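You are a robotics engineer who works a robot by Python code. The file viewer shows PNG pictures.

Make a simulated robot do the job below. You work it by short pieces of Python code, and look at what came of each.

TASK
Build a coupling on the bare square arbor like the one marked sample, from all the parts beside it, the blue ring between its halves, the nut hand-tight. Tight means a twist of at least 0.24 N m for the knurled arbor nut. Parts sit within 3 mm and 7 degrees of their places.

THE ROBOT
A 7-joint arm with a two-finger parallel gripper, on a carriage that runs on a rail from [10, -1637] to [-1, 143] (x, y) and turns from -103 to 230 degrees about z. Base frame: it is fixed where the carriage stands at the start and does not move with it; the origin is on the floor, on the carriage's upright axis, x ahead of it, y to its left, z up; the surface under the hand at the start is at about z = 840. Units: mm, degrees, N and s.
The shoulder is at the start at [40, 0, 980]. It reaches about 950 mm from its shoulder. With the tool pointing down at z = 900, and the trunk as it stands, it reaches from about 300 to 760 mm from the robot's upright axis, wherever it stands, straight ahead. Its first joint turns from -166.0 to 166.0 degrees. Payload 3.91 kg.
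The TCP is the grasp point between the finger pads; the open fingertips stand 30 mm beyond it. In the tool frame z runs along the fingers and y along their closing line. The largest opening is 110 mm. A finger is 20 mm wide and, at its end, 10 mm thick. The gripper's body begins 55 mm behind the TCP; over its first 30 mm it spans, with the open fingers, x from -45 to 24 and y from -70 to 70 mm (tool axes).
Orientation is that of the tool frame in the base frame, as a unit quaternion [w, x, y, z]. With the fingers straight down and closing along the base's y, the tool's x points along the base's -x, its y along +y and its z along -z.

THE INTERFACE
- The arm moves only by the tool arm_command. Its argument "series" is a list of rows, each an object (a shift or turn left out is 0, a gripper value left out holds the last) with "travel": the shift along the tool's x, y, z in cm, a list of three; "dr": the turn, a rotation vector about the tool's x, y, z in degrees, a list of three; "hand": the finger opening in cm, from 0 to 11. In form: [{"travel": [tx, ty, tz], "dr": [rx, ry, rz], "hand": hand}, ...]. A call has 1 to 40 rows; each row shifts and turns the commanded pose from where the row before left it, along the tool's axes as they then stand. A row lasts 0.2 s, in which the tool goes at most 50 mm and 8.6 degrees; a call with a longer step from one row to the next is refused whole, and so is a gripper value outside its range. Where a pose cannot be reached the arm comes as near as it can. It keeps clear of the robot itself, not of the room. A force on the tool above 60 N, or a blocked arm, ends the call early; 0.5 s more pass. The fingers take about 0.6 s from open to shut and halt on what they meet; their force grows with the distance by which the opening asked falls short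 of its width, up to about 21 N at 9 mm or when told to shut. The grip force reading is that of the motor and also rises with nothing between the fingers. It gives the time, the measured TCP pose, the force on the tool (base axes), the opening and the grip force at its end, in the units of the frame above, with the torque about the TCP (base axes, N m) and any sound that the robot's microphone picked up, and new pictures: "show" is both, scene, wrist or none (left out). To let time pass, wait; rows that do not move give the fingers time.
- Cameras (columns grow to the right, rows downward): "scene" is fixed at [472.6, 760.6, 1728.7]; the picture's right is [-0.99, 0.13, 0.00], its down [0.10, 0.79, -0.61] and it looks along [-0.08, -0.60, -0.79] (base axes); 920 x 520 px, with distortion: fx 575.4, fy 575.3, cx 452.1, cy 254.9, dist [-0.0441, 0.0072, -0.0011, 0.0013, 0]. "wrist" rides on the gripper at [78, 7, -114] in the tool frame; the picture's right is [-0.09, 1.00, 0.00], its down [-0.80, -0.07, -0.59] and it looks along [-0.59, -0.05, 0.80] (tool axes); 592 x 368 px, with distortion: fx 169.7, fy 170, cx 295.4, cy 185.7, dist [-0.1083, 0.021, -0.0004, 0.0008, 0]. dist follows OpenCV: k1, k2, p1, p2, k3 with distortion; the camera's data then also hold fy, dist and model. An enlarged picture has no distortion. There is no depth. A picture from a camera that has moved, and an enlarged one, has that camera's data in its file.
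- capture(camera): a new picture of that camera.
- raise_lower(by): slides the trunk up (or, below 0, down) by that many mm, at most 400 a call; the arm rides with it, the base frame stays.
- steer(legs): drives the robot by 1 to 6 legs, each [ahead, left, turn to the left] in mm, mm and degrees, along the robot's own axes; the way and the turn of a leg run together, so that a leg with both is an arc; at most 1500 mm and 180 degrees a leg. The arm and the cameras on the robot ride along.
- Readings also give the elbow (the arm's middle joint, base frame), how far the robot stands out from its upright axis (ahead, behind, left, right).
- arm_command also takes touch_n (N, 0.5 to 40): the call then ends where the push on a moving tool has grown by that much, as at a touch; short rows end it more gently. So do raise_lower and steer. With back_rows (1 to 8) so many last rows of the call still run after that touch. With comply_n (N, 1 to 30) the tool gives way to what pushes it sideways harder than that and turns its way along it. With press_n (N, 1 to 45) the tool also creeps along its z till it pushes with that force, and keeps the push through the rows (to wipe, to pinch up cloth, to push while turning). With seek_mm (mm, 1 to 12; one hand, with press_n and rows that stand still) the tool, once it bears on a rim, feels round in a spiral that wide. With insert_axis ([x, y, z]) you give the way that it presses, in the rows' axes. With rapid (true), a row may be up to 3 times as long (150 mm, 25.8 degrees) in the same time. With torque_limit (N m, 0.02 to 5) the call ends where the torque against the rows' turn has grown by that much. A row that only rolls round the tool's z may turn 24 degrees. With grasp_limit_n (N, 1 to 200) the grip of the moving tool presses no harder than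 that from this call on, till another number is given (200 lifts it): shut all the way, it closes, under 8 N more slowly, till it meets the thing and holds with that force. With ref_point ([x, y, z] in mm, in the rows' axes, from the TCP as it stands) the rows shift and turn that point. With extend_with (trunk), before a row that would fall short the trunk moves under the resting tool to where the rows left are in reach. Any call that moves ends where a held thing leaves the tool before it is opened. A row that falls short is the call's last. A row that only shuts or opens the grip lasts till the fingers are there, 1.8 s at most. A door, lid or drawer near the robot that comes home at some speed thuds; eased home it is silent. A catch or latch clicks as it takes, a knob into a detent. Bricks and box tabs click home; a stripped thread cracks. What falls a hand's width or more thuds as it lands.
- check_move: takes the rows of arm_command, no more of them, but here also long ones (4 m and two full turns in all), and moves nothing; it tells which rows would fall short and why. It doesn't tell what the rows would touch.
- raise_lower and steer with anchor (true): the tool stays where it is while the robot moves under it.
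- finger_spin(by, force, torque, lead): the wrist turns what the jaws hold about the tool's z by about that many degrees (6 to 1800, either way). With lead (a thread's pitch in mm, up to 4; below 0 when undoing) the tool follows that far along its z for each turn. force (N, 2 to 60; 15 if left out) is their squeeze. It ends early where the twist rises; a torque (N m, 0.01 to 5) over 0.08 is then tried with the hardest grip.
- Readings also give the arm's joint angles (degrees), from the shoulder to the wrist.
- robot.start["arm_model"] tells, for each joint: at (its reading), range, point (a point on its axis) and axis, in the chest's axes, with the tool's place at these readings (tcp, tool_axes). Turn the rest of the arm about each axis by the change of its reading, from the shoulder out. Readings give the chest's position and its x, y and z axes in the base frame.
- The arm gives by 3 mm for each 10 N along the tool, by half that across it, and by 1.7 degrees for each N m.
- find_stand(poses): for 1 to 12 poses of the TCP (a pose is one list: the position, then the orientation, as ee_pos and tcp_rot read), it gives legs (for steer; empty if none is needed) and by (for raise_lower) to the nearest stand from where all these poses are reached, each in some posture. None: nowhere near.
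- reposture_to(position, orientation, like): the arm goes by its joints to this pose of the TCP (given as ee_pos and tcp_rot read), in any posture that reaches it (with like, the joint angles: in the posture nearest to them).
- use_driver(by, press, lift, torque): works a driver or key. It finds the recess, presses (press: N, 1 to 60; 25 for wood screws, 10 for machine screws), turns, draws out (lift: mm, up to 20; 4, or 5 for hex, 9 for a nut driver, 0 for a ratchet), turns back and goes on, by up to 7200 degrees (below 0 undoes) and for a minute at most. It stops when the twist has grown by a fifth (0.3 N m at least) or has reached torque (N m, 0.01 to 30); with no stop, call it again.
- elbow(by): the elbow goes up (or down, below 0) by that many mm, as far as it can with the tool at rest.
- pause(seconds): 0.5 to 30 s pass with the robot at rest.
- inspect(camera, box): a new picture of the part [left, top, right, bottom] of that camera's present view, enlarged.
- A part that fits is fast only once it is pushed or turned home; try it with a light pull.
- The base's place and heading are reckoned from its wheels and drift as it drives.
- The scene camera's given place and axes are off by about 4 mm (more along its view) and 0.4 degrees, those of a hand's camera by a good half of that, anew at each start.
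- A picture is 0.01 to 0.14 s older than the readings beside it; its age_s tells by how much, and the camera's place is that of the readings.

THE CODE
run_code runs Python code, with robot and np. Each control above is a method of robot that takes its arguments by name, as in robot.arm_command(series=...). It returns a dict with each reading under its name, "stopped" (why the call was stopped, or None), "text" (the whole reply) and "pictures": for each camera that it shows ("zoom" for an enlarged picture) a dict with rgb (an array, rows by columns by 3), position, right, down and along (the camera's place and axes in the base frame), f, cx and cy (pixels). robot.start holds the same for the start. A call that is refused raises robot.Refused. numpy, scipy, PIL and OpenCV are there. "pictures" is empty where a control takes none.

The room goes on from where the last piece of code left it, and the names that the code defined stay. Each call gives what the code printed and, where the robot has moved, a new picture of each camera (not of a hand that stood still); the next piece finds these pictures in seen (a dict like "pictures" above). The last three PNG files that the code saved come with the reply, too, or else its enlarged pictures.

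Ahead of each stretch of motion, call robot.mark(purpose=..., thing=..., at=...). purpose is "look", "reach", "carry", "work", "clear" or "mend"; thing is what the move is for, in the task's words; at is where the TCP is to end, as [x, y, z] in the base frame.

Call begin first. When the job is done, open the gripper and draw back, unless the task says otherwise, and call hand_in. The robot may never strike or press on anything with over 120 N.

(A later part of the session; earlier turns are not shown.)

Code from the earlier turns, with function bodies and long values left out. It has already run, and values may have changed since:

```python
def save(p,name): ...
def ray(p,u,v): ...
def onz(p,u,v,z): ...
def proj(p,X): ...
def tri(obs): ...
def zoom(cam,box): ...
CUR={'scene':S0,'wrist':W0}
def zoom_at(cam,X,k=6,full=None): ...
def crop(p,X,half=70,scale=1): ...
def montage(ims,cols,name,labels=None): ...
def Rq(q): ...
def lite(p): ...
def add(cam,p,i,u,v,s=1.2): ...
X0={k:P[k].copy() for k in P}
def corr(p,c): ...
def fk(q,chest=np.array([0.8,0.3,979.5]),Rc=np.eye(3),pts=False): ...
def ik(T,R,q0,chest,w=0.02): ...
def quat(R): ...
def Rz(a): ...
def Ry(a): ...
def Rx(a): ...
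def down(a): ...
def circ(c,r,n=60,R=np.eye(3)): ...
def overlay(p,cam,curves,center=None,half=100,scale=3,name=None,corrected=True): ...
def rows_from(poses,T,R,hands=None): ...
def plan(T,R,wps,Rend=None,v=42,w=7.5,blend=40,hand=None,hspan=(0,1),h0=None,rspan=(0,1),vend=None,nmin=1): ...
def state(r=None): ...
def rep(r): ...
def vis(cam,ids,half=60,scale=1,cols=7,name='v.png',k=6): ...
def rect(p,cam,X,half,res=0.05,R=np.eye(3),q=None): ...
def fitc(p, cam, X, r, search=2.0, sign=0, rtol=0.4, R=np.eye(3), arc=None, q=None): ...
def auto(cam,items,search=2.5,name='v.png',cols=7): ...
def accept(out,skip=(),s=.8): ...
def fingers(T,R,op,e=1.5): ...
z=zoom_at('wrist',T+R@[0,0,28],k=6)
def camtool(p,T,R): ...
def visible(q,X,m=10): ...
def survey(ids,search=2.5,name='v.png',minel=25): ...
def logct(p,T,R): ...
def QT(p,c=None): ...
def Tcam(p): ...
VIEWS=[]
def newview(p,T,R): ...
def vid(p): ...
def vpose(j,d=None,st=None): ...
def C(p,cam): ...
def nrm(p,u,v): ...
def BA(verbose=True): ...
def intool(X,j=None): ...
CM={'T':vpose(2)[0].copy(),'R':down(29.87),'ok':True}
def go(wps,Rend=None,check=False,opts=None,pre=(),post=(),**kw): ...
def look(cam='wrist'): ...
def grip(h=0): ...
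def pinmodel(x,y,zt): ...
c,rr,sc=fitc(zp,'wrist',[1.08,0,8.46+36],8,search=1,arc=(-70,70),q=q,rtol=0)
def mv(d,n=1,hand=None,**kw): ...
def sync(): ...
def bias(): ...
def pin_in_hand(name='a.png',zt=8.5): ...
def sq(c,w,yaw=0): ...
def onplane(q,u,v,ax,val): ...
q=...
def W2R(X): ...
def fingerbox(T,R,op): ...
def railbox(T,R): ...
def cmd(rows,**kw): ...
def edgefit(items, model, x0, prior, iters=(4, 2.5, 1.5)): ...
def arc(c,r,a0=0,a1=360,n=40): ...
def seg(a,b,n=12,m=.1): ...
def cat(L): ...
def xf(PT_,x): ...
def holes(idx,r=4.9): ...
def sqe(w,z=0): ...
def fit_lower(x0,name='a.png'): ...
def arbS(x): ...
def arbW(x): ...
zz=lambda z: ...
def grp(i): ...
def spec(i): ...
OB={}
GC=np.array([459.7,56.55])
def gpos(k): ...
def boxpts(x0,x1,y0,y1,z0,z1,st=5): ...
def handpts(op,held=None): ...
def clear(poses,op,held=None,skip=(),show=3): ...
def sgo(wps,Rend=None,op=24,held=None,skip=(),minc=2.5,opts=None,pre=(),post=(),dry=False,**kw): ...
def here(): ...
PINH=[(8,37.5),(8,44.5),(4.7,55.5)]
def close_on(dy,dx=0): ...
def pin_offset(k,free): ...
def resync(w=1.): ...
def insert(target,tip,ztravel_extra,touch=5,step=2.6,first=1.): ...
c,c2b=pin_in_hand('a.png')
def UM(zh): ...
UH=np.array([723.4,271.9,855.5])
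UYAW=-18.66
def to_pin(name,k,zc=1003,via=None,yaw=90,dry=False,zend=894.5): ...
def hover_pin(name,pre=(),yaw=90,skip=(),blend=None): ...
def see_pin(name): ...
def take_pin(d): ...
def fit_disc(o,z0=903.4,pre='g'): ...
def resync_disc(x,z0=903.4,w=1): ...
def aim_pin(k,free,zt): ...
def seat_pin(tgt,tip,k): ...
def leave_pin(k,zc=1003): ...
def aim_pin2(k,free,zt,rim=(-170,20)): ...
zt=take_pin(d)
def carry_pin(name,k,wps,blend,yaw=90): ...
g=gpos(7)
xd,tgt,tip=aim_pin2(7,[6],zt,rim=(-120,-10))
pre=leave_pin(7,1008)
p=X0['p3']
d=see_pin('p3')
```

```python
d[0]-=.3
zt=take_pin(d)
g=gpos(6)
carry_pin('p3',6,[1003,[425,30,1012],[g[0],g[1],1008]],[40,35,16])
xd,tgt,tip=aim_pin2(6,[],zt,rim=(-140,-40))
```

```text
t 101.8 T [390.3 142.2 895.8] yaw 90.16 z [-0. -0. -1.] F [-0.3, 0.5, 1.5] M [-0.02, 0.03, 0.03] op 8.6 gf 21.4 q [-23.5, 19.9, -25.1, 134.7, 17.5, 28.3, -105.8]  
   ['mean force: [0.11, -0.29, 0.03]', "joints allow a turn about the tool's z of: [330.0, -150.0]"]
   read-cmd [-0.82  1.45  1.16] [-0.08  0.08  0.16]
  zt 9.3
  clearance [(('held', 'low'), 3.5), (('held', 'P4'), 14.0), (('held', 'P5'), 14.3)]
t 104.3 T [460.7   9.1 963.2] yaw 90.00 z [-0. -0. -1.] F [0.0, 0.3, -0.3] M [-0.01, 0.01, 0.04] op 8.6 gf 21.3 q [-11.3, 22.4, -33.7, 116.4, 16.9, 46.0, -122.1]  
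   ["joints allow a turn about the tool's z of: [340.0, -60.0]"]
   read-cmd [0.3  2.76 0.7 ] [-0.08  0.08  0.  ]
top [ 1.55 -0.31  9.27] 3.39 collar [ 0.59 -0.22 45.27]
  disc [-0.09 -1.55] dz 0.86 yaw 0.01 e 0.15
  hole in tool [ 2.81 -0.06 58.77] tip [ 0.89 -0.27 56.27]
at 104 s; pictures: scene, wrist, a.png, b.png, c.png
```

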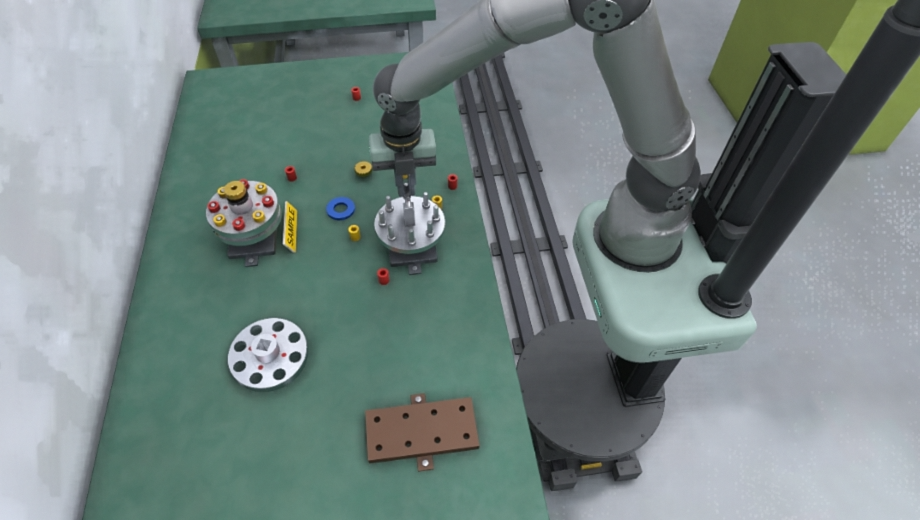

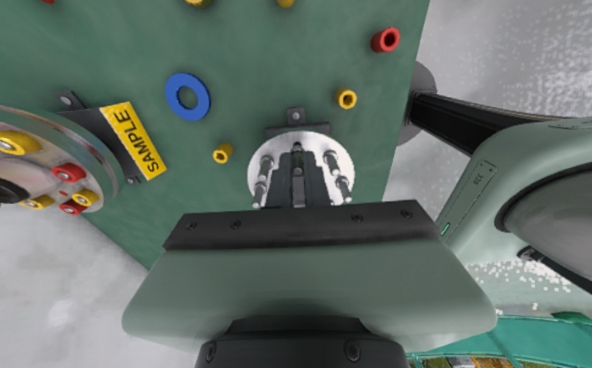

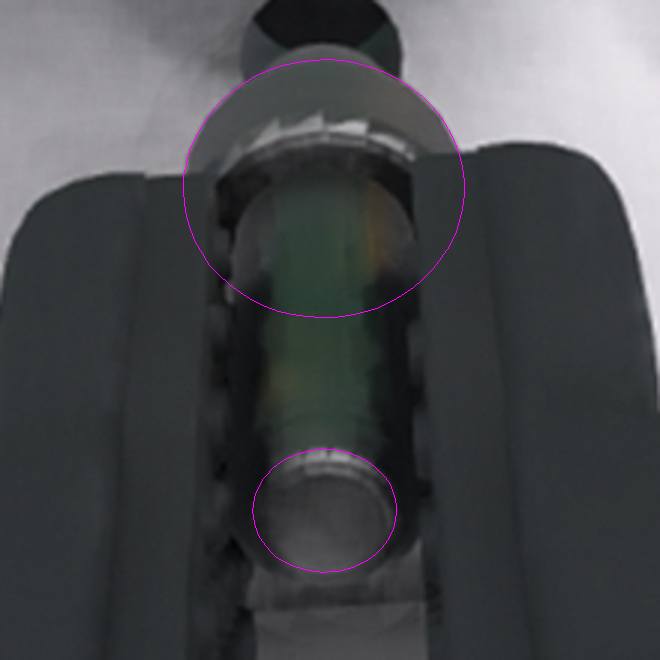

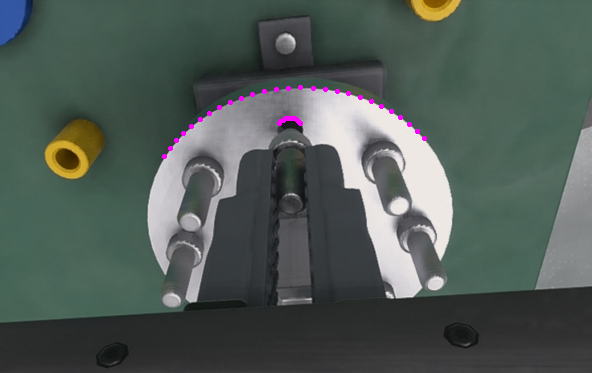

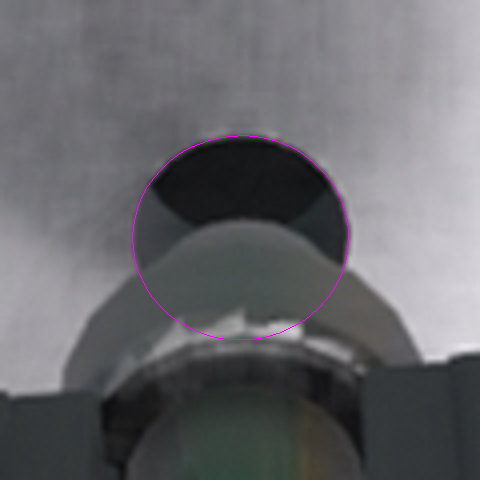

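```python
resync_disc(xd,w=.6);seat_pin(tgt,tip,6)
pre=leave_pin(6,990)
p=X0['ring'];print(p);robot.mark(purpose='reach',thing='blue ring',at=[float(p[0]),float(p[1]),871.])
sgo(pre+[[p[0],p[1],965],[p[0],p[1],895]],down(67.5),skip=('ring',('finger','P6')),blend=[15,45],v=40,minc=4,hand=70,hspan=(.45,1),rspan=(.25,.85),op=30)
look();q=C(CUR['wrist'],'wrist');z=zoom_at('wrist',p,full=q,k=5)
c,rr,sc=fitc(z,'wrist',[p[0],p[1],846.7],28.7,search=3,rtol=.4);print(c,rr,intool(c))
overlay(z,'wrist',[circ(c,rr),circ(c,14.5),circ(c-[0,0,7],14.5),circ(c-[0,0,7],rr)],scale=2,name='a.png');
```

```text
target in tool [ 2.81 -0.06 58.77] shift [1.92 0.21] gap 2.5
t 105.8 T [461.2   5.1 958.8] yaw 90.16 z [-0. -0. -1.] F [0.5, -0.3, 3.4] M [0.04, -0.02, 0.02] op 8.6 gf 20.8 q [-10.4, 23.0, -33.1, 116.3, 17.4, 45.4, -123.0] STOP stopped in row 5: the force on the tool changed by as much as was asked; the commanded pose now lies on the row's line, as far along as the tool got
   ["joints allow a turn about the tool's z of: [340.0, -120.0]", "stopped in row 5: the force on the tool changed by as much as was asked; the commanded pose now lies on the row's line, as far along as the tool got"]
   read-cmd [ 1.02 -1.04  9.5 ] [-0.08  0.08  0.16]
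   T reset
  stub end at 902.4 (seat 892.4)
Traceback (most recent call last):
  File "code67", line 2, in <module>
    resync_disc(xd,w=.6);seat_pin(tgt,tip,6)
                         ~~~~~~~~^^^^^^^^^^^
  File "code59", line 19, in seat_pin
    if z>895: raise RuntimeError('pin not seated')
              ^^^^^^^^^^^^^^^^^^^^^^^^^^^^^^^^^^^^
RuntimeError: pin not seated
at 106 s; pictures: scene, wrist
```

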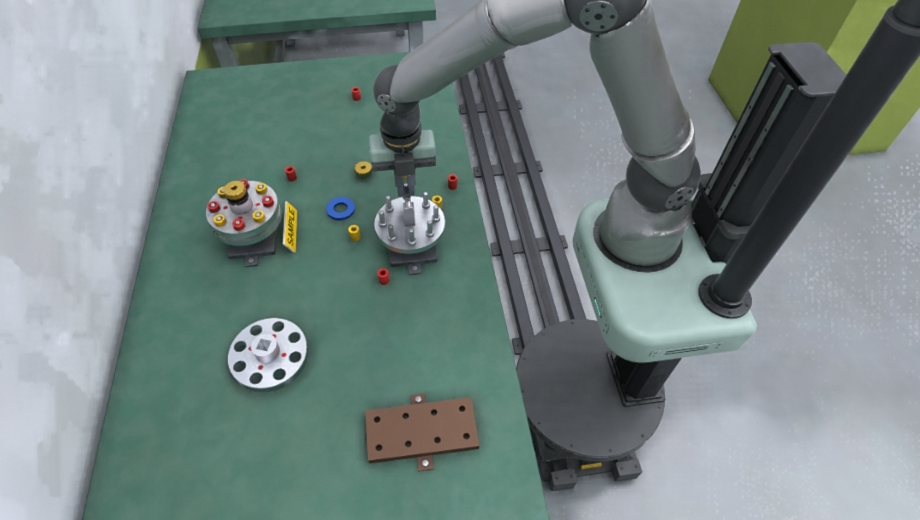

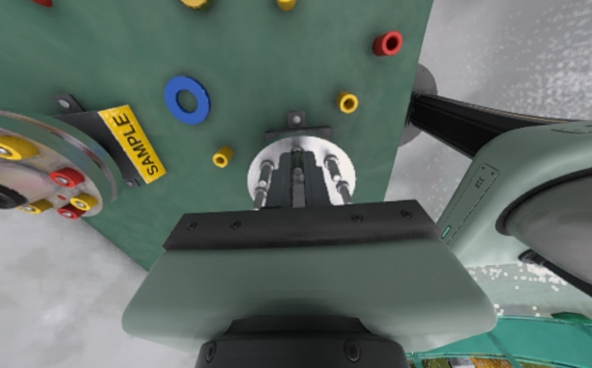

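```python
c,c2=pin_in_hand('a.png',zt=zt);qf=C(CUR['wrist'],'wrist')
zr=zoom_at('wrist',np.r_[GC+[0,-25],903.4],full=qf,k=3)
ms_=[arc([0,0,0],65.9,-165,-15,n=120)]
x,e=edgefit([C(zr,'wrist')],lambda x:[xf(m,x) for m in ms_],np.r_[GC,903.4,0,0,0.],[3,3,.6,.01,.01,.01],iters=(6,4,2,1.2));print(x[:2]-GC,x[2],e)
tg2=np.r_[x[:2]+[0,-50],x[2]];print(intool(tg2),VIEWS[-1]['Tc'])
overlay(zr,'wrist',[p[None] for m in ms_ for p in xf(m,x)[0][::3]]+[circ(tg2,4.9)],scale=2,name='b.png')
look('scene');zs=zoom_at('scene',tg2,full=C(CUR['scene'],'scene'))
overlay(zs,'scene',[circ(np.r_[gpos(6),903.4],4.9)],center=tg2,half=70,scale=5,name='c.png');
```

```text
top [ 1.55 -0.29  9.27] 3.36 collar [ 0.68 -0.31 45.27]
[-0.05  0.37] 903.4437049290317 0.09796838495656404
[-0.98  0.4  55.25] [460.5    6.25 958.62]
at 106 s; pictures: a.png, b.png, c.png
```

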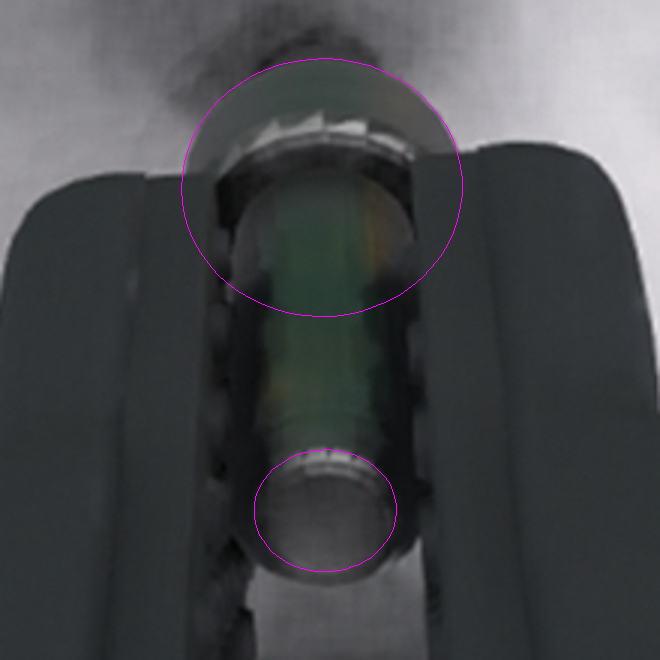

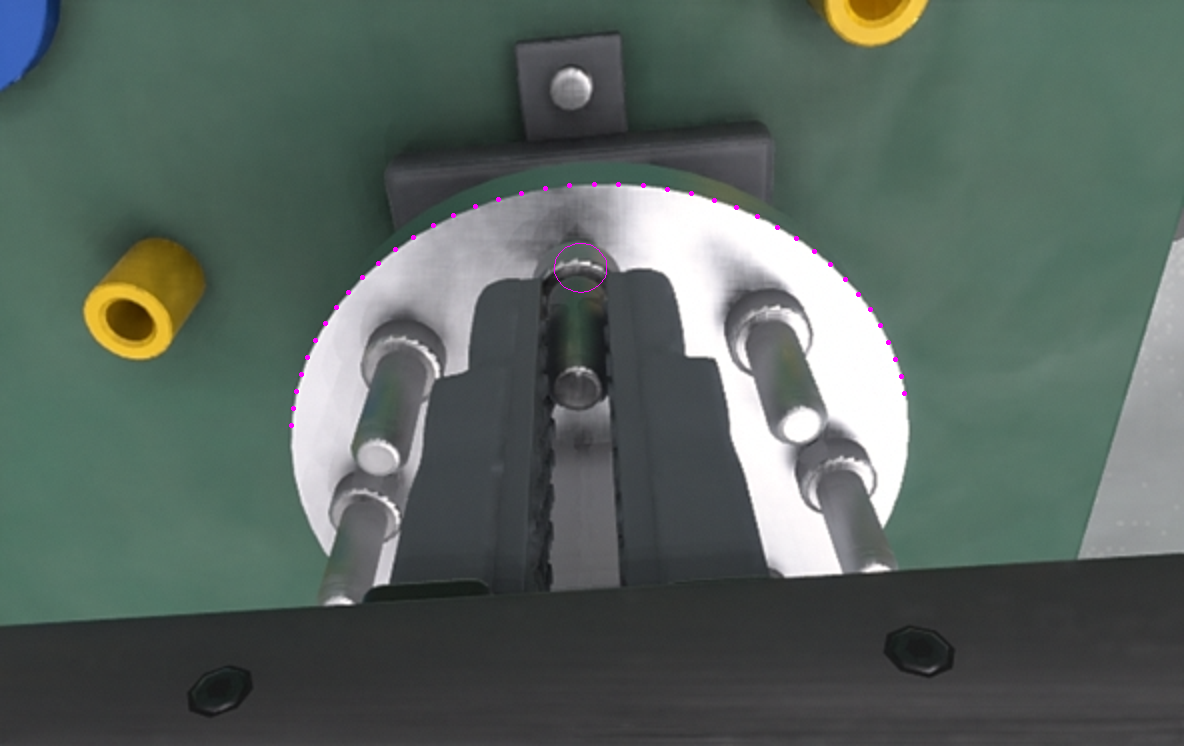

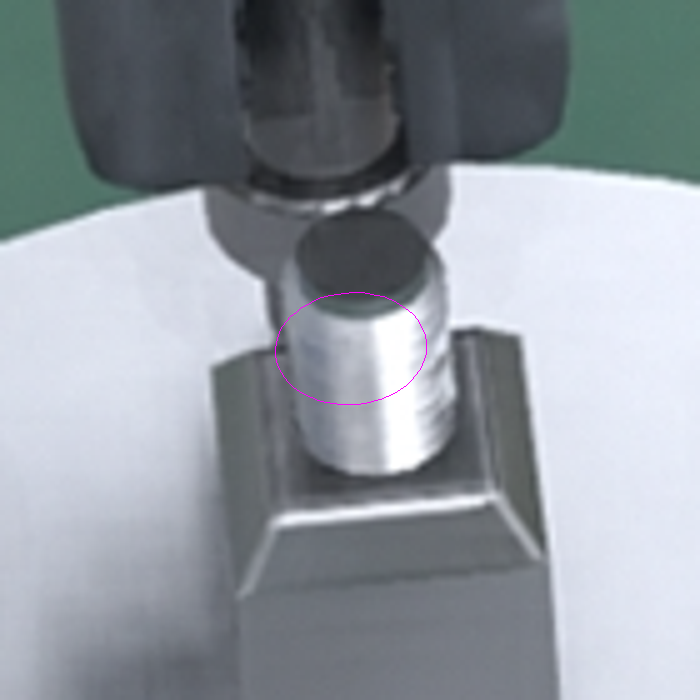

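```python
robot.mark(purpose='mend',thing='pin',at=[459.7,6.6,948.5])
v=VIEWS[-1];CM['T']=v['T']-np.r_[x[:2]-GC,0];CM['ok']=True
r=cmd([{'travel':[-.06,.02,-.1]},{'travel':[-.12,.04,0]},{}]+[{'travel':[0,0,.18]}]*6+[{}],touch_n=5)
look();v=VIEWS[-1];print(.5*(v['Tc'][2]+v['Te'][2])-56.27)
```

```text
t 108.0 T [460.8   6.4 948.4] yaw 90.16 z [-0. -0. -1.] F [-0.7, 0.1, 1.2] M [0.04, -0.05, -0.01] op 8.6 gf 21.3 q [-9.9, 24.1, -32.3, 116.8, 18.2, 43.9, -123.3]  
   ["joints allow a turn about the tool's z of: [340.0, -120.0]"]
   read-cmd [ 0.57 -0.82 -0.49] [-0.08  0.08  0.16]
891.6360007360936
at 108 s; pictures: scene, wrist
```

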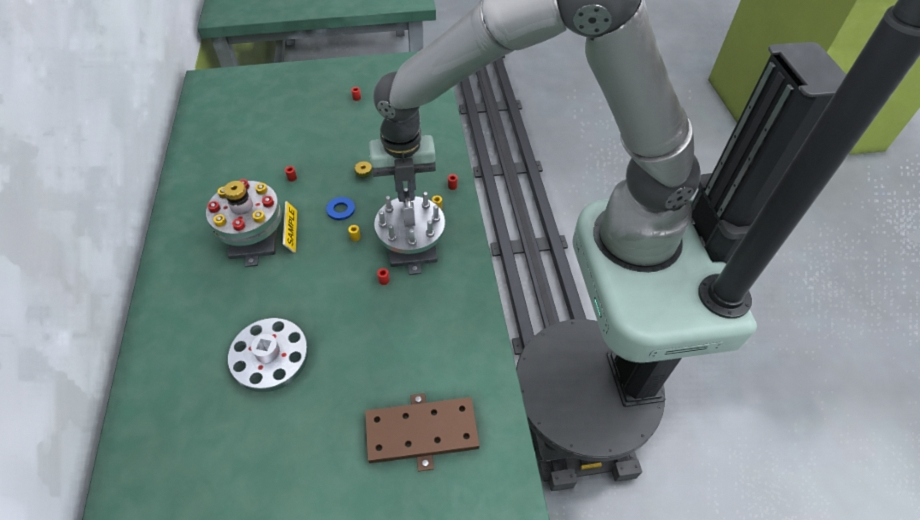

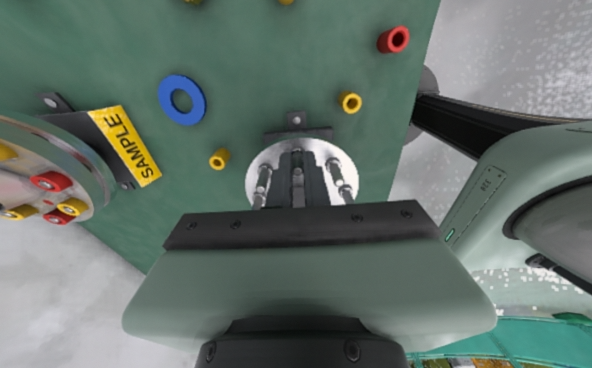

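```python
OB['P6']=(*gpos(6),5,939.6);CM['T']=CM['T']+[.3,-.4,-.5]
pre=leave_pin(6,992)
p=X0['ring'];print(p);robot.mark(purpose='reach',thing='blue ring',at=[float(p[0]),float(p[1]),871.])
sgo(pre+[[p[0],p[1],975],[p[0],p[1],895]],down(67.5),skip=('ring',('finger','P6')),blend=[15,45],v=40,minc=4,hand=70,hspan=(.45,1),rspan=(.25,.85),op=26)
look();q=C(CUR['wrist'],'wrist');z=zoom_at('wrist',p,full=q,k=5)
c,rr,sc=fitc(z,'wrist',[p[0],p[1],846.7],28.7,search=3,rtol=.4);print(c,rr,intool(c))
overlay(z,'wrist',[circ(c,rr),circ(c,14.5),circ(c-[0,0,7],14.5),circ(c-[0,0,7],rr)],scale=2,name='a.png');
```

```text
t 108.6 T [460.6   7.9 946.5] yaw 90.16 z [-0. -0. -1.] F [0.5, 0.0, 0.2] M [0.0, -0.01, 0.01] op 23.8 gf 0.1 q [-9.9, 24.2, -32.2, 116.9, 18.3, 43.7, -123.4]  
   ['mean force: [0.0, -0.33, 0.71]', "joints allow a turn about the tool's z of: [340.0, -120.0]"]
   read-cmd [ 0.07  1.08 -1.89] [-0.08  0.08  0.16]
[596.43 -48.98 846.93]
  clearance [(('finger', 'P7'), 6.8), (('finger', 'P5'), 8.4), (('finger', 'low'), 22.5)]
t 110.9 T [594.7 -49.4 892.5] yaw 67.67 z [-0.  0. -1.] F [0.2, 0.3, -0.6] M [-0.01, 0.0, 0.01] op 69.8 gf 0.0 q [-2.2, 47.8, -31.9, 87.0, 28.8, 53.7, -106.1]  
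   ["joints allow a turn about the tool's z of: [300.0, -120.0]"]
   read-cmd [-2.32  0.05 -2.5 ] [0.03 0.16 0.17]
[596.84 -48.03 846.7 ] 28.912907488533012 [-1.29 -0.92 47.14]
at 111 s; pictures: scene, wrist, a.png
```

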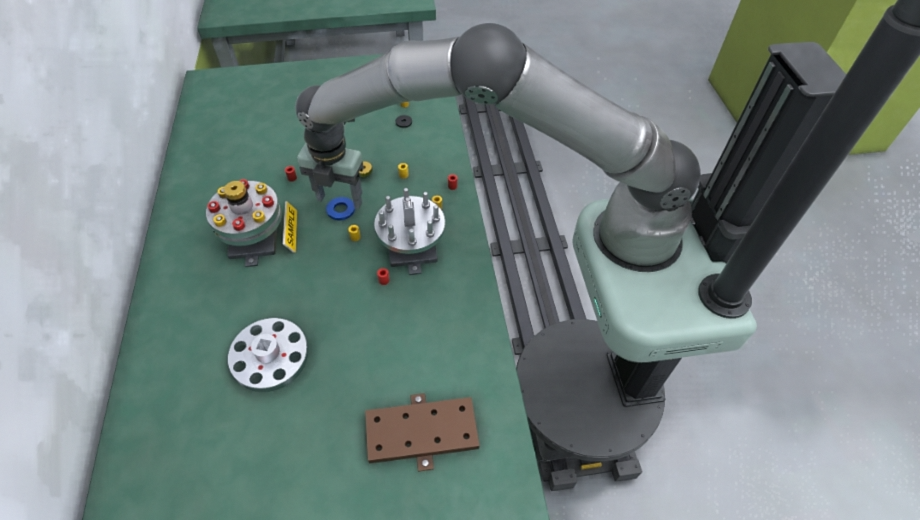

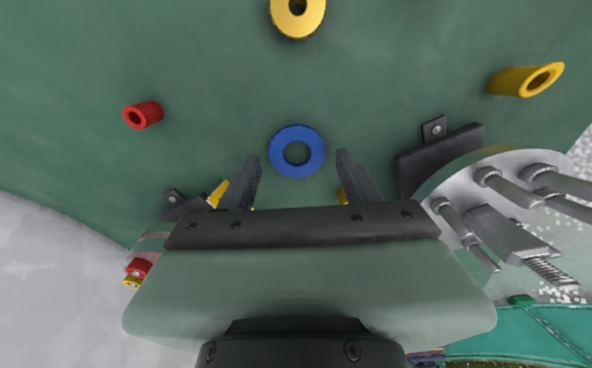

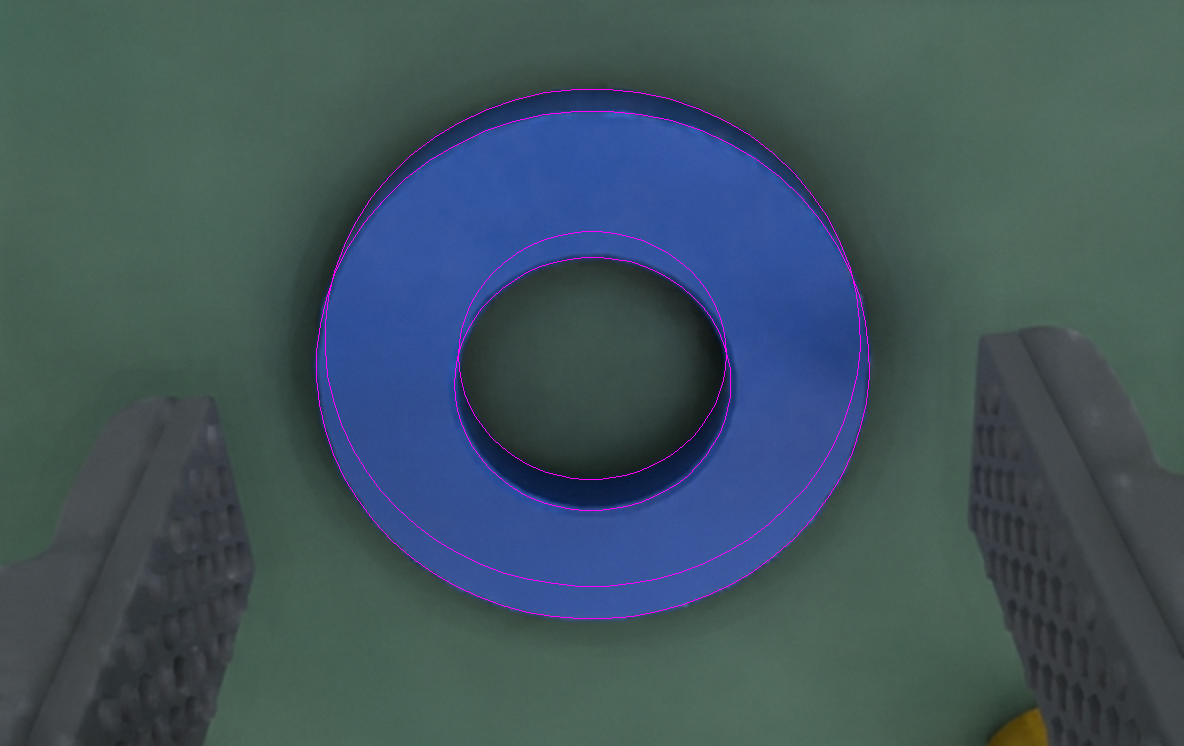

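```python
v=VIEWS[-1];print(v['Tc'],v['Te']);CM['T']=CM['T']+[-1,0,-1.5]
r=cmd([{'travel':[-.1,-.07,1.0]},{'travel':[0,0,.7]}])
r=cmd([{'travel':[0,0,.25]},{'travel':[0,0,.2]},{}],touch_n=4)
r=grip(0)
look();v=VIEWS[-1];zg=.5*(v['Tc'][2]+v['Te'][2]);print('z',zg)
def ring_in_hand(zt):
    z=zoom_at('wrist',np.array([0,0,zt]),full=QT(look()),k=4);q=QT(z)
    m=cat([arc([0,0,0],14.5,n=60),arc([0,0,0],28.8,-60,60,40),arc([0,0,0],28.8,130,230,30),arc([0,0,7],28.8,-45,45,30)])
    x,e=edgefit([q],lambda x:[xf(m,x)],np.r_[0,0,zt,0,0,0],[3,3,1,2,2,.01],iters=(8,5,2,1.2));print('ring in tool',x,e)
    overlay(q,'wrist',[p[None] for p in xf(m,x)[0][::2]],scale=2,corrected=False,name='a.png');return x
xr=ring_in_hand(zg-846.7)
```

```text
[595.75 -49.06 892.81] [594.7 -49.4 892.5]
t 111.7 T [596.1 -47.7 876.8] yaw 67.67 z [-0.  0. -1.] F [0.0, -1.0, -0.1] M [0.0, 0.01, 0.02] op 69.8 gf 0.0 q [-1.8, 49.1, -30.9, 87.1, 29.3, 52.2, -106.3]  
   ["joints allow a turn about the tool's z of: [300.0, -120.0]"]
   read-cmd [-0.95  1.09  0.3 ] [0.03 0.16 0.17]
t 112.6 T [598.7 -47.8 873.4] yaw 67.67 z [-0.  0. -1.] F [0.2, -0.3, -0.7] M [0.02, 0.01, 0.02] op 69.8 gf 0.0 q [-1.5, 49.6, -30.6, 86.9, 29.5, 51.8, -106.3]  
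   ["joints allow a turn about the tool's z of: [300.0, -120.0]"]
   read-cmd [1.65 0.99 1.4 ] [0.03 0.16 0.17]
t 113.6 T [598.7 -47.9 873.3] yaw 67.67 z [-0.  0. -1.] F [-0.1, 0.1, 0.0] M [-0.02, 0.0, 0.02] op 56.7 gf 21.4 q [-1.5, 49.6, -30.6, 86.9, 29.5, 51.8, -106.3]  
   ['mean force: [-0.21, -0.15, 0.19]', "joints allow a turn about the tool's z of: [300.0, -120.0]"]
   read-cmd [1.65 0.89 1.3 ] [0.03 0.16 0.17]
z 873.3803396638821
ring in tool [ 1.01 -0.2  26.35  0.2  -0.74  0.  ] 0.3763824752756698
at 114 s; pictures: scene, wrist, a.png
```

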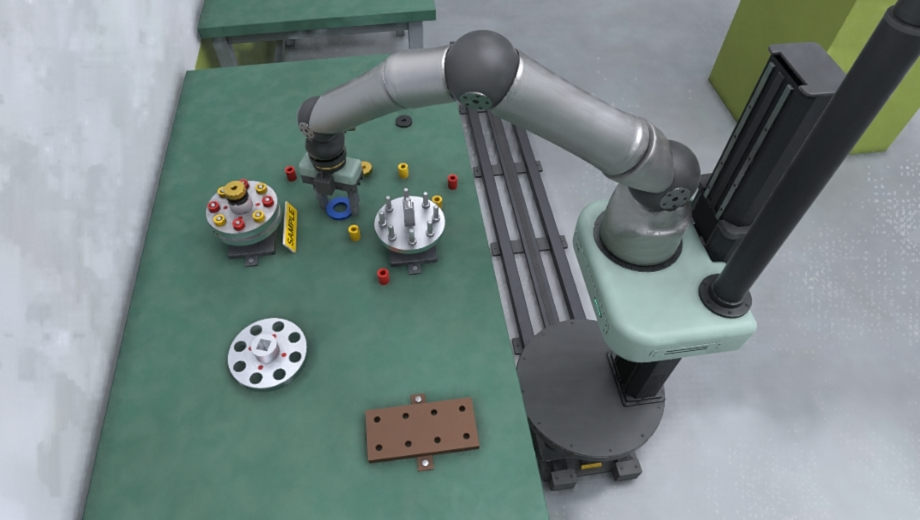

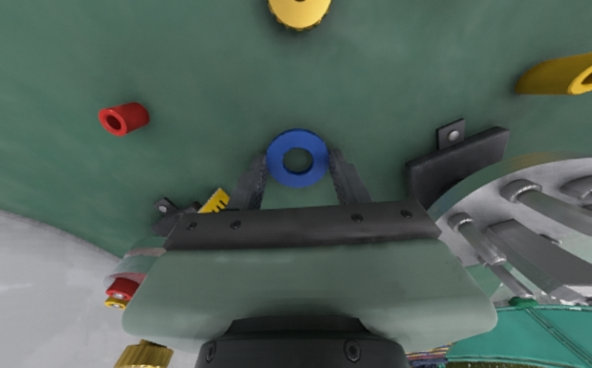

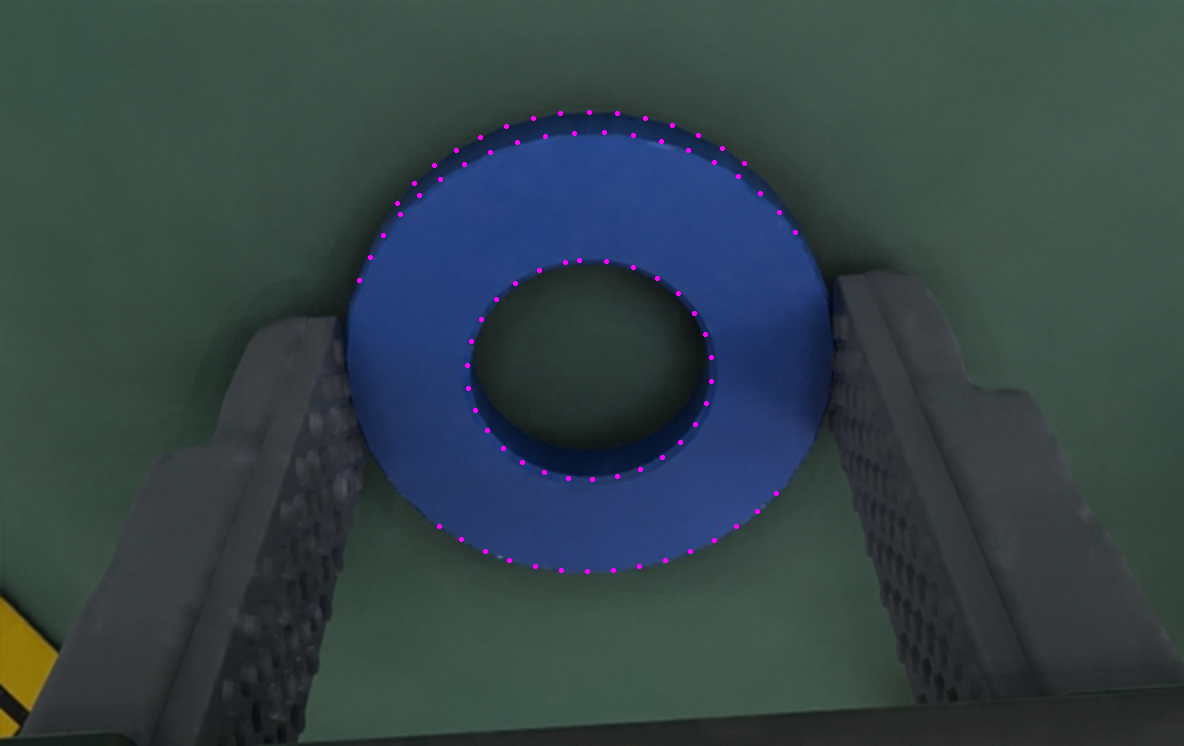

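```python
OB.pop('ring');T=here();RH=[(29,26.4),(29,33.4),(20,33.4),(10,33.4)]
tg=np.r_[GC,0]-down(67.5)@[xr[0],xr[1],0]
robot.mark(purpose='carry',thing='blue ring',at=[float(tg[0]),float(tg[1]),937.])
wps=[[T[0],T[1],985],[tg[0],tg[1],1017],[tg[0],tg[1],988]]
poses,_=plan(CM['T'],CM['R'],[W2R(w) for w in wps[:2]],down(67.5),blend=50);clear(poses,57,RH)
sgo(wps,down(67.5),op=57,held=RH,skip=[('held','arb')],blend=[50,12],v=36,post=[{}])
xr=ring_in_hand(26.4)
def disc_view(rim,name='b.png',k=2.5,z0=903.4,extra=()):
    qf=C(look(),'wrist');zr=zoom_at('wrist',np.r_[GC,z0],full=qf,k=k)
    ms_=cat([arc([0,0,0],65.9,*a,n=int(abs(a[1]-a[0])/1.5)) for a in rim]+list(extra))
    x,e=edgefit([C(zr,'wrist')],lambda x:[xf(ms_,x)],np.r_[GC,z0,0,0,0.],[3,3,.6,.01,.01,1 if len(extra) else .01],iters=(6,4,2,1.2));print('  disc',x[:2]-GC,'dz %.2f yaw %.2f e %.2f'%(x[2]-z0,x[5],e))
    overlay(zr,'wrist',[p[None] for p in xf(ms_,x)[0][::3]],scale=2,name=name);return x
x=disc_view([(-190,-35)]);print('disc in tool',intool(x[:3]))
o=survey(['arb'],name='c.png',search=3);print('arb in tool',intool(o[0][3]))
```

```text
clearance [(('held', 'arb'), 9.7), (('finger', 'arb'), 11.2), (('held', 'P7'), 28.3)]
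  clearance [(('finger', 'arb'), 11.1), (('finger', 'P0'), 19.2), (('finger', 'P3'), 19.4)]
t 116.2 T [460.5  56.4 989.9] yaw 67.67 z [-0. -0. -1.] F [-1.4, 0.4, -0.6] M [0.01, 0.01, 0.01] op 56.7 gf 21.1 q [-23.4, 19.6, -39.9, 116.8, 16.4, 49.2, -93.3]  
   ["joints allow a turn about the tool's z of: [310.0, -90.0]"]
   read-cmd [-0.2  -0.96  1.9 ] [-0.03  0.25  0.17]
ring in tool [ 1.02 -0.23 26.37  0.18 -0.88  0.  ] 0.519488998078896
  disc [-0.76 -0.03] dz 0.59 yaw -0.00 e 0.13
disc in tool [ 1.35  0.36 84.37]
arb [-0.83  0.15] r 3.96 sc 57 | 
arb in tool [ 1.63  0.71 22.61]
at 116 s; pictures: scene, wrist, a.png, b.png, c.png
```

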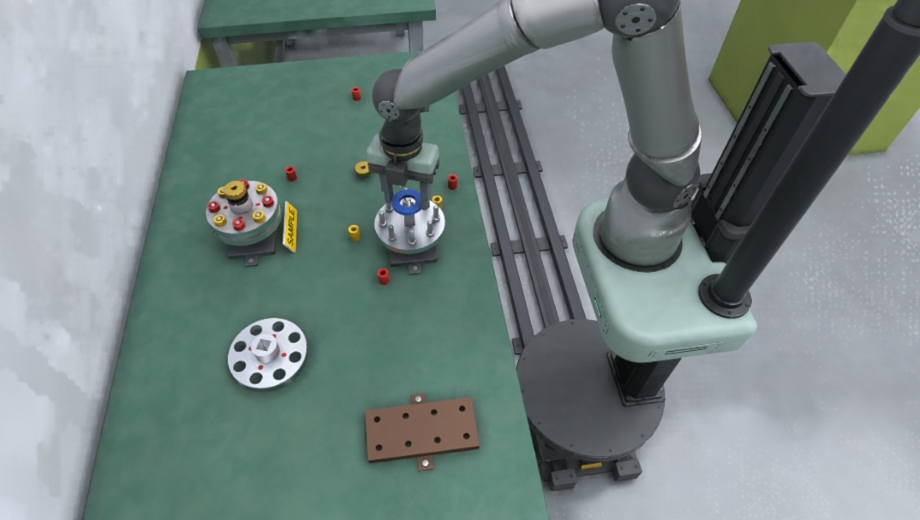

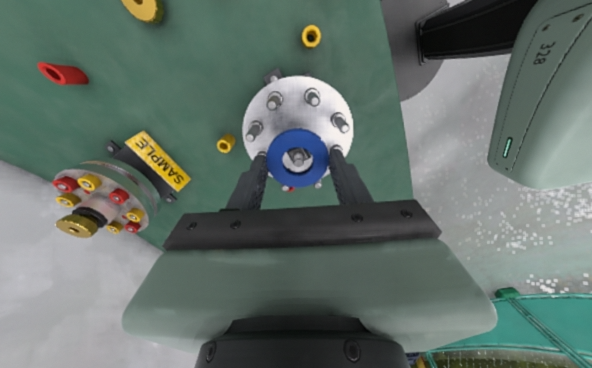

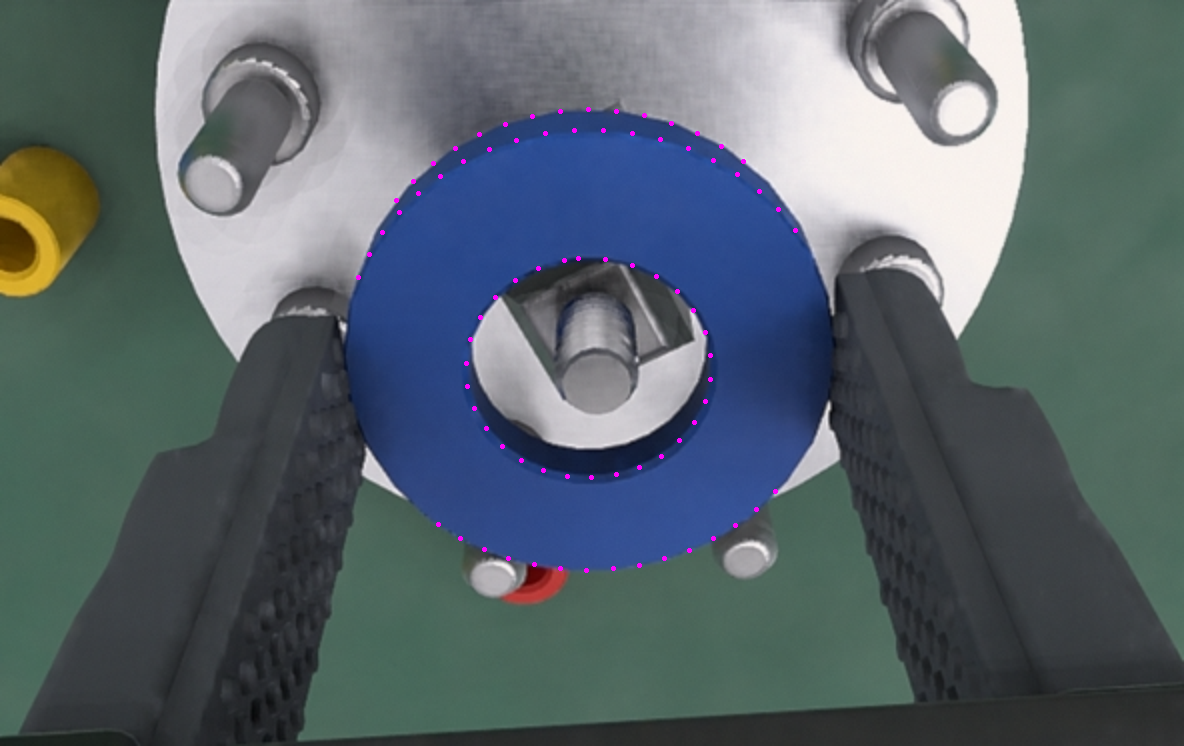

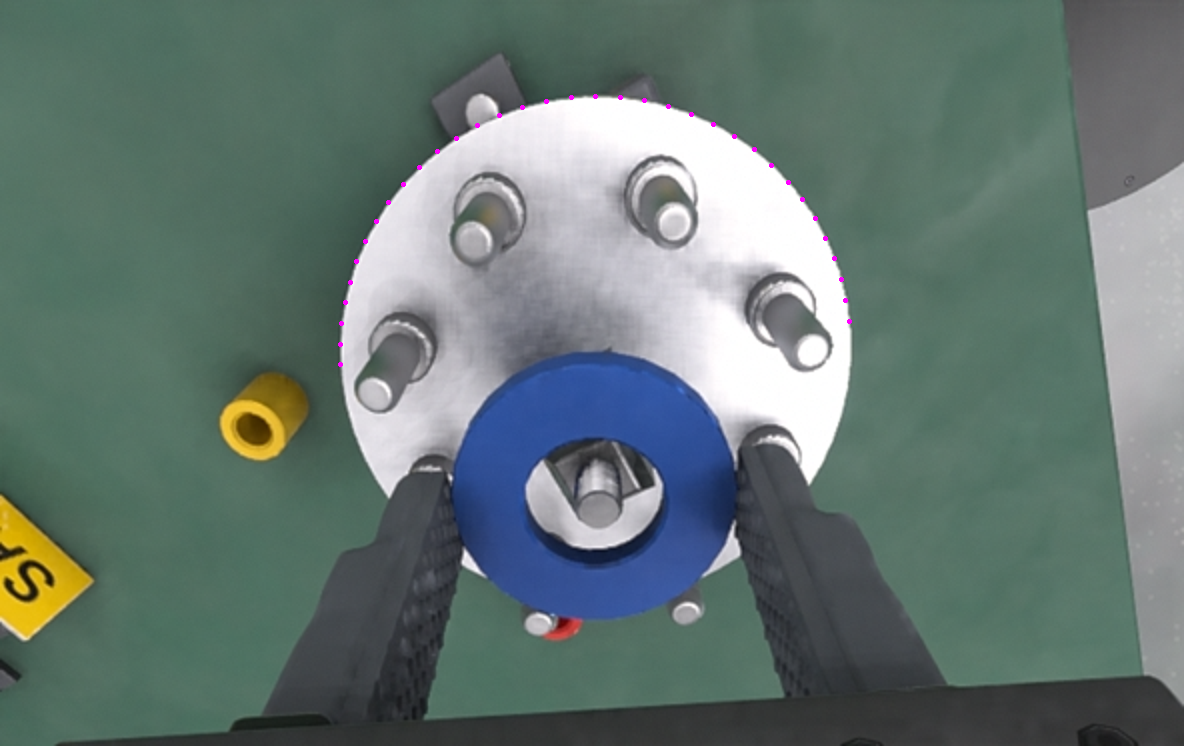

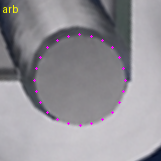

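```python
rows=[{'travel':[.04,.07,.2]}]+[{'travel':[0,0,.2]}]*5+[{'travel':[0,0,.5]}]*6+[{'travel':[0,0,.4]},{'travel':[0,0,.25]},{'travel':[0,0,.15]},{}]
r=cmd(rows,touch_n=4)
xr2=ring_in_hand(26.4);v=VIEWS[-1];print(v['Tc'])
```

```text
t 119.6 T [460.7  57.8 940.9] yaw 67.67 z [-0.  0. -1.] F [-0.2, -0.4, 0.5] M [0.04, 0.0, 0.0] op 56.7 gf 21.0 q [-19.8, 24.4, -36.1, 119.6, 21.0, 42.4, -97.2]  
   ["joints allow a turn about the tool's z of: [310.0, -150.0]"]
   read-cmd [0.8  0.55 2.9 ] [0.03 0.16 0.17]
ring in tool [ 1.54 -0.29 25.23 -0.15  0.42 -0.  ] 0.4182155040669998
[460.33  58.42 938.69]
at 120 s; pictures: scene, wrist, a.png
```

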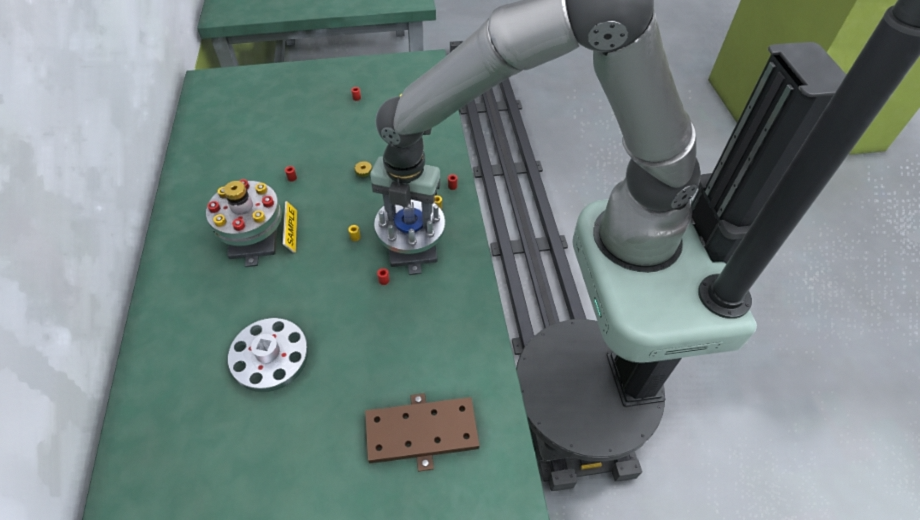

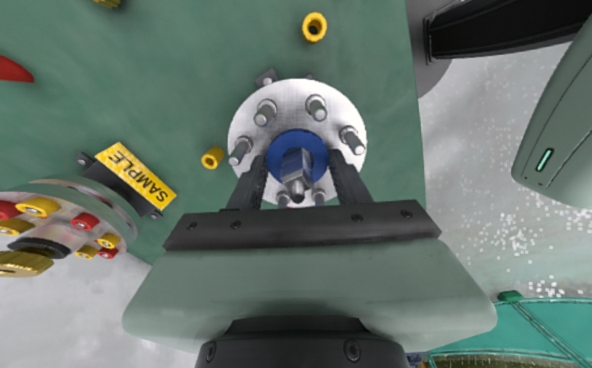

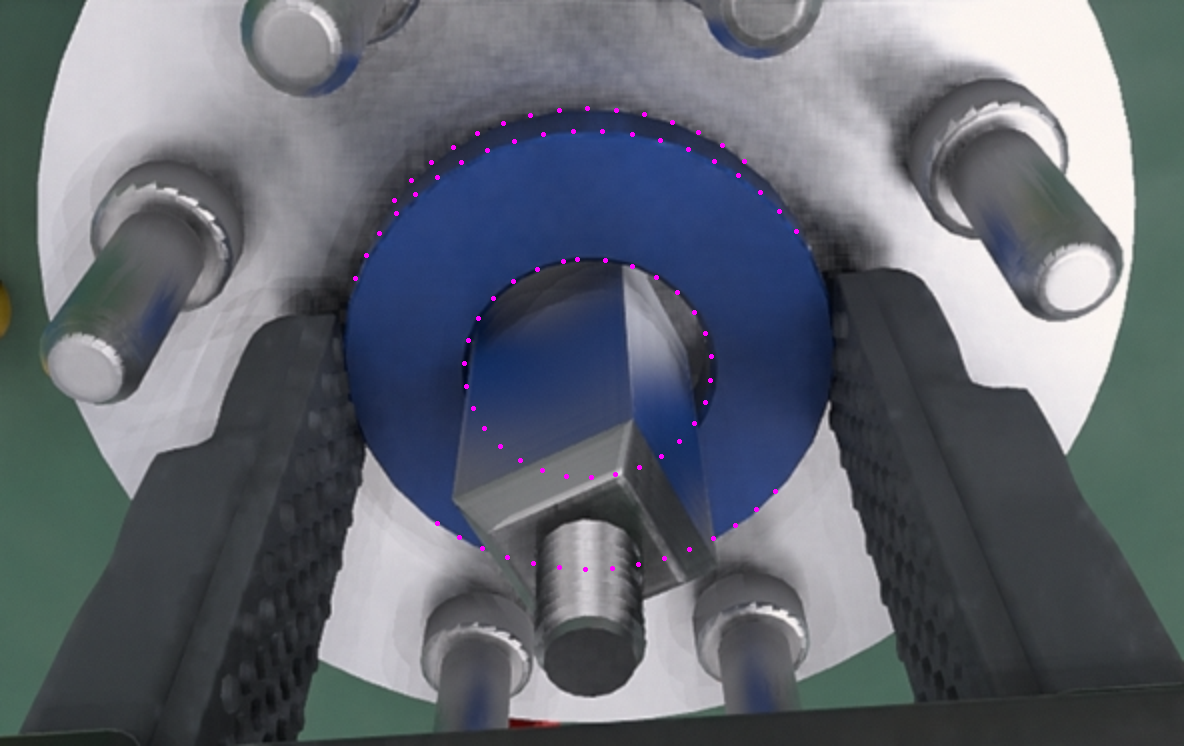

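```python
T=here();robot.mark(purpose='clear',thing='blue ring',at=[float(T[0]),float(T[1]),1005.]);grip(61)
robot.mark(purpose='reach',thing='upper coupling half',at=[float(UH[0]),float(UH[1]),888.])
sgo([[T[0],T[1],1010],[600,172,1000],[UH[0],UH[1],950],[UH[0],UH[1],918]],down(67.5),op=61,skip=('uphub',),blend=[16,60,25],v=42,minc=2)
def upper_model(hs,rim,hub=True):
    L=holes(hs,10.8)+[arc([0,0,0],65.9,*a,n=int(abs(a[1]-a[0])/2)) for a in rim]
    if hub: L+=sqe(20.3,24)
    return cat(L)
qf=C(look(),'wrist');zu=zoom_at('wrist',UH,full=qf,k=2.5)
m=upper_model([4,5,6,7],[(160,350)],hub=False)
x,e=edgefit([C(zu,'wrist')],lambda x:[xf(m,x)],np.r_[UH,0,0,UYAW],[3,3,.8,.01,.01,1],iters=(6,4,2,1.2));print(x,e,intool(x[:3]))
overlay(zu,'wrist',[p[None] for p in xf(m,x)[0][::2]]+[sq(x[:3]+[0,0,24],20.3,x[5]),circ(x[:3]+[0,0,24],20.8)],scale=2,name='a.png')
look('scene');zs=zoom_at('scene',np.r_[GC,915],full=C(CUR['scene'],'scene'));save(zs,'b.png')
```

```text
t 120.2 T [460.7  57.8 940.8] yaw 67.67 z [-0.  0. -1.] F [-0.3, 0.7, 0.4] M [-0.01, 0.02, -0.03] op 60.8 gf 0.1 q [-19.8, 24.4, -36.0, 119.6, 21.0, 42.4, -97.2]  
   ['mean force: [0.3, 0.59, 0.15]', "joints allow a turn about the tool's z of: [310.0, -150.0]"]
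   read-cmd [0.8  0.55 2.8 ] [0.03 0.16 0.17]
  clearance [(('finger', 'P3'), 4.8), (('finger', 'P0'), 4.9), (('finger', 'P4'), 6.0)]
t 123.2 T [725.2 271.2 918.3] yaw 67.57 z [-0. -0. -1.] F [-0.6, 0.2, -1.3] M [0.03, 0.02, 0.04] op 60.8 gf 0.0 q [-22.3, 62.7, -28.4, 49.9, 26.2, 72.7, -67.6]  
   ["joints allow a turn about the tool's z of: [250.0, -120.0]"]
   read-cmd [0.59 0.02 0.3 ] [-0.03  0.25  0.07]
[722.59 272.66 855.71  -0.    -0.   -18.66] 0.14162776374829533 [-0.24  1.07 61.64]
at 123 s; pictures: scene, wrist, a.png, b.png
```

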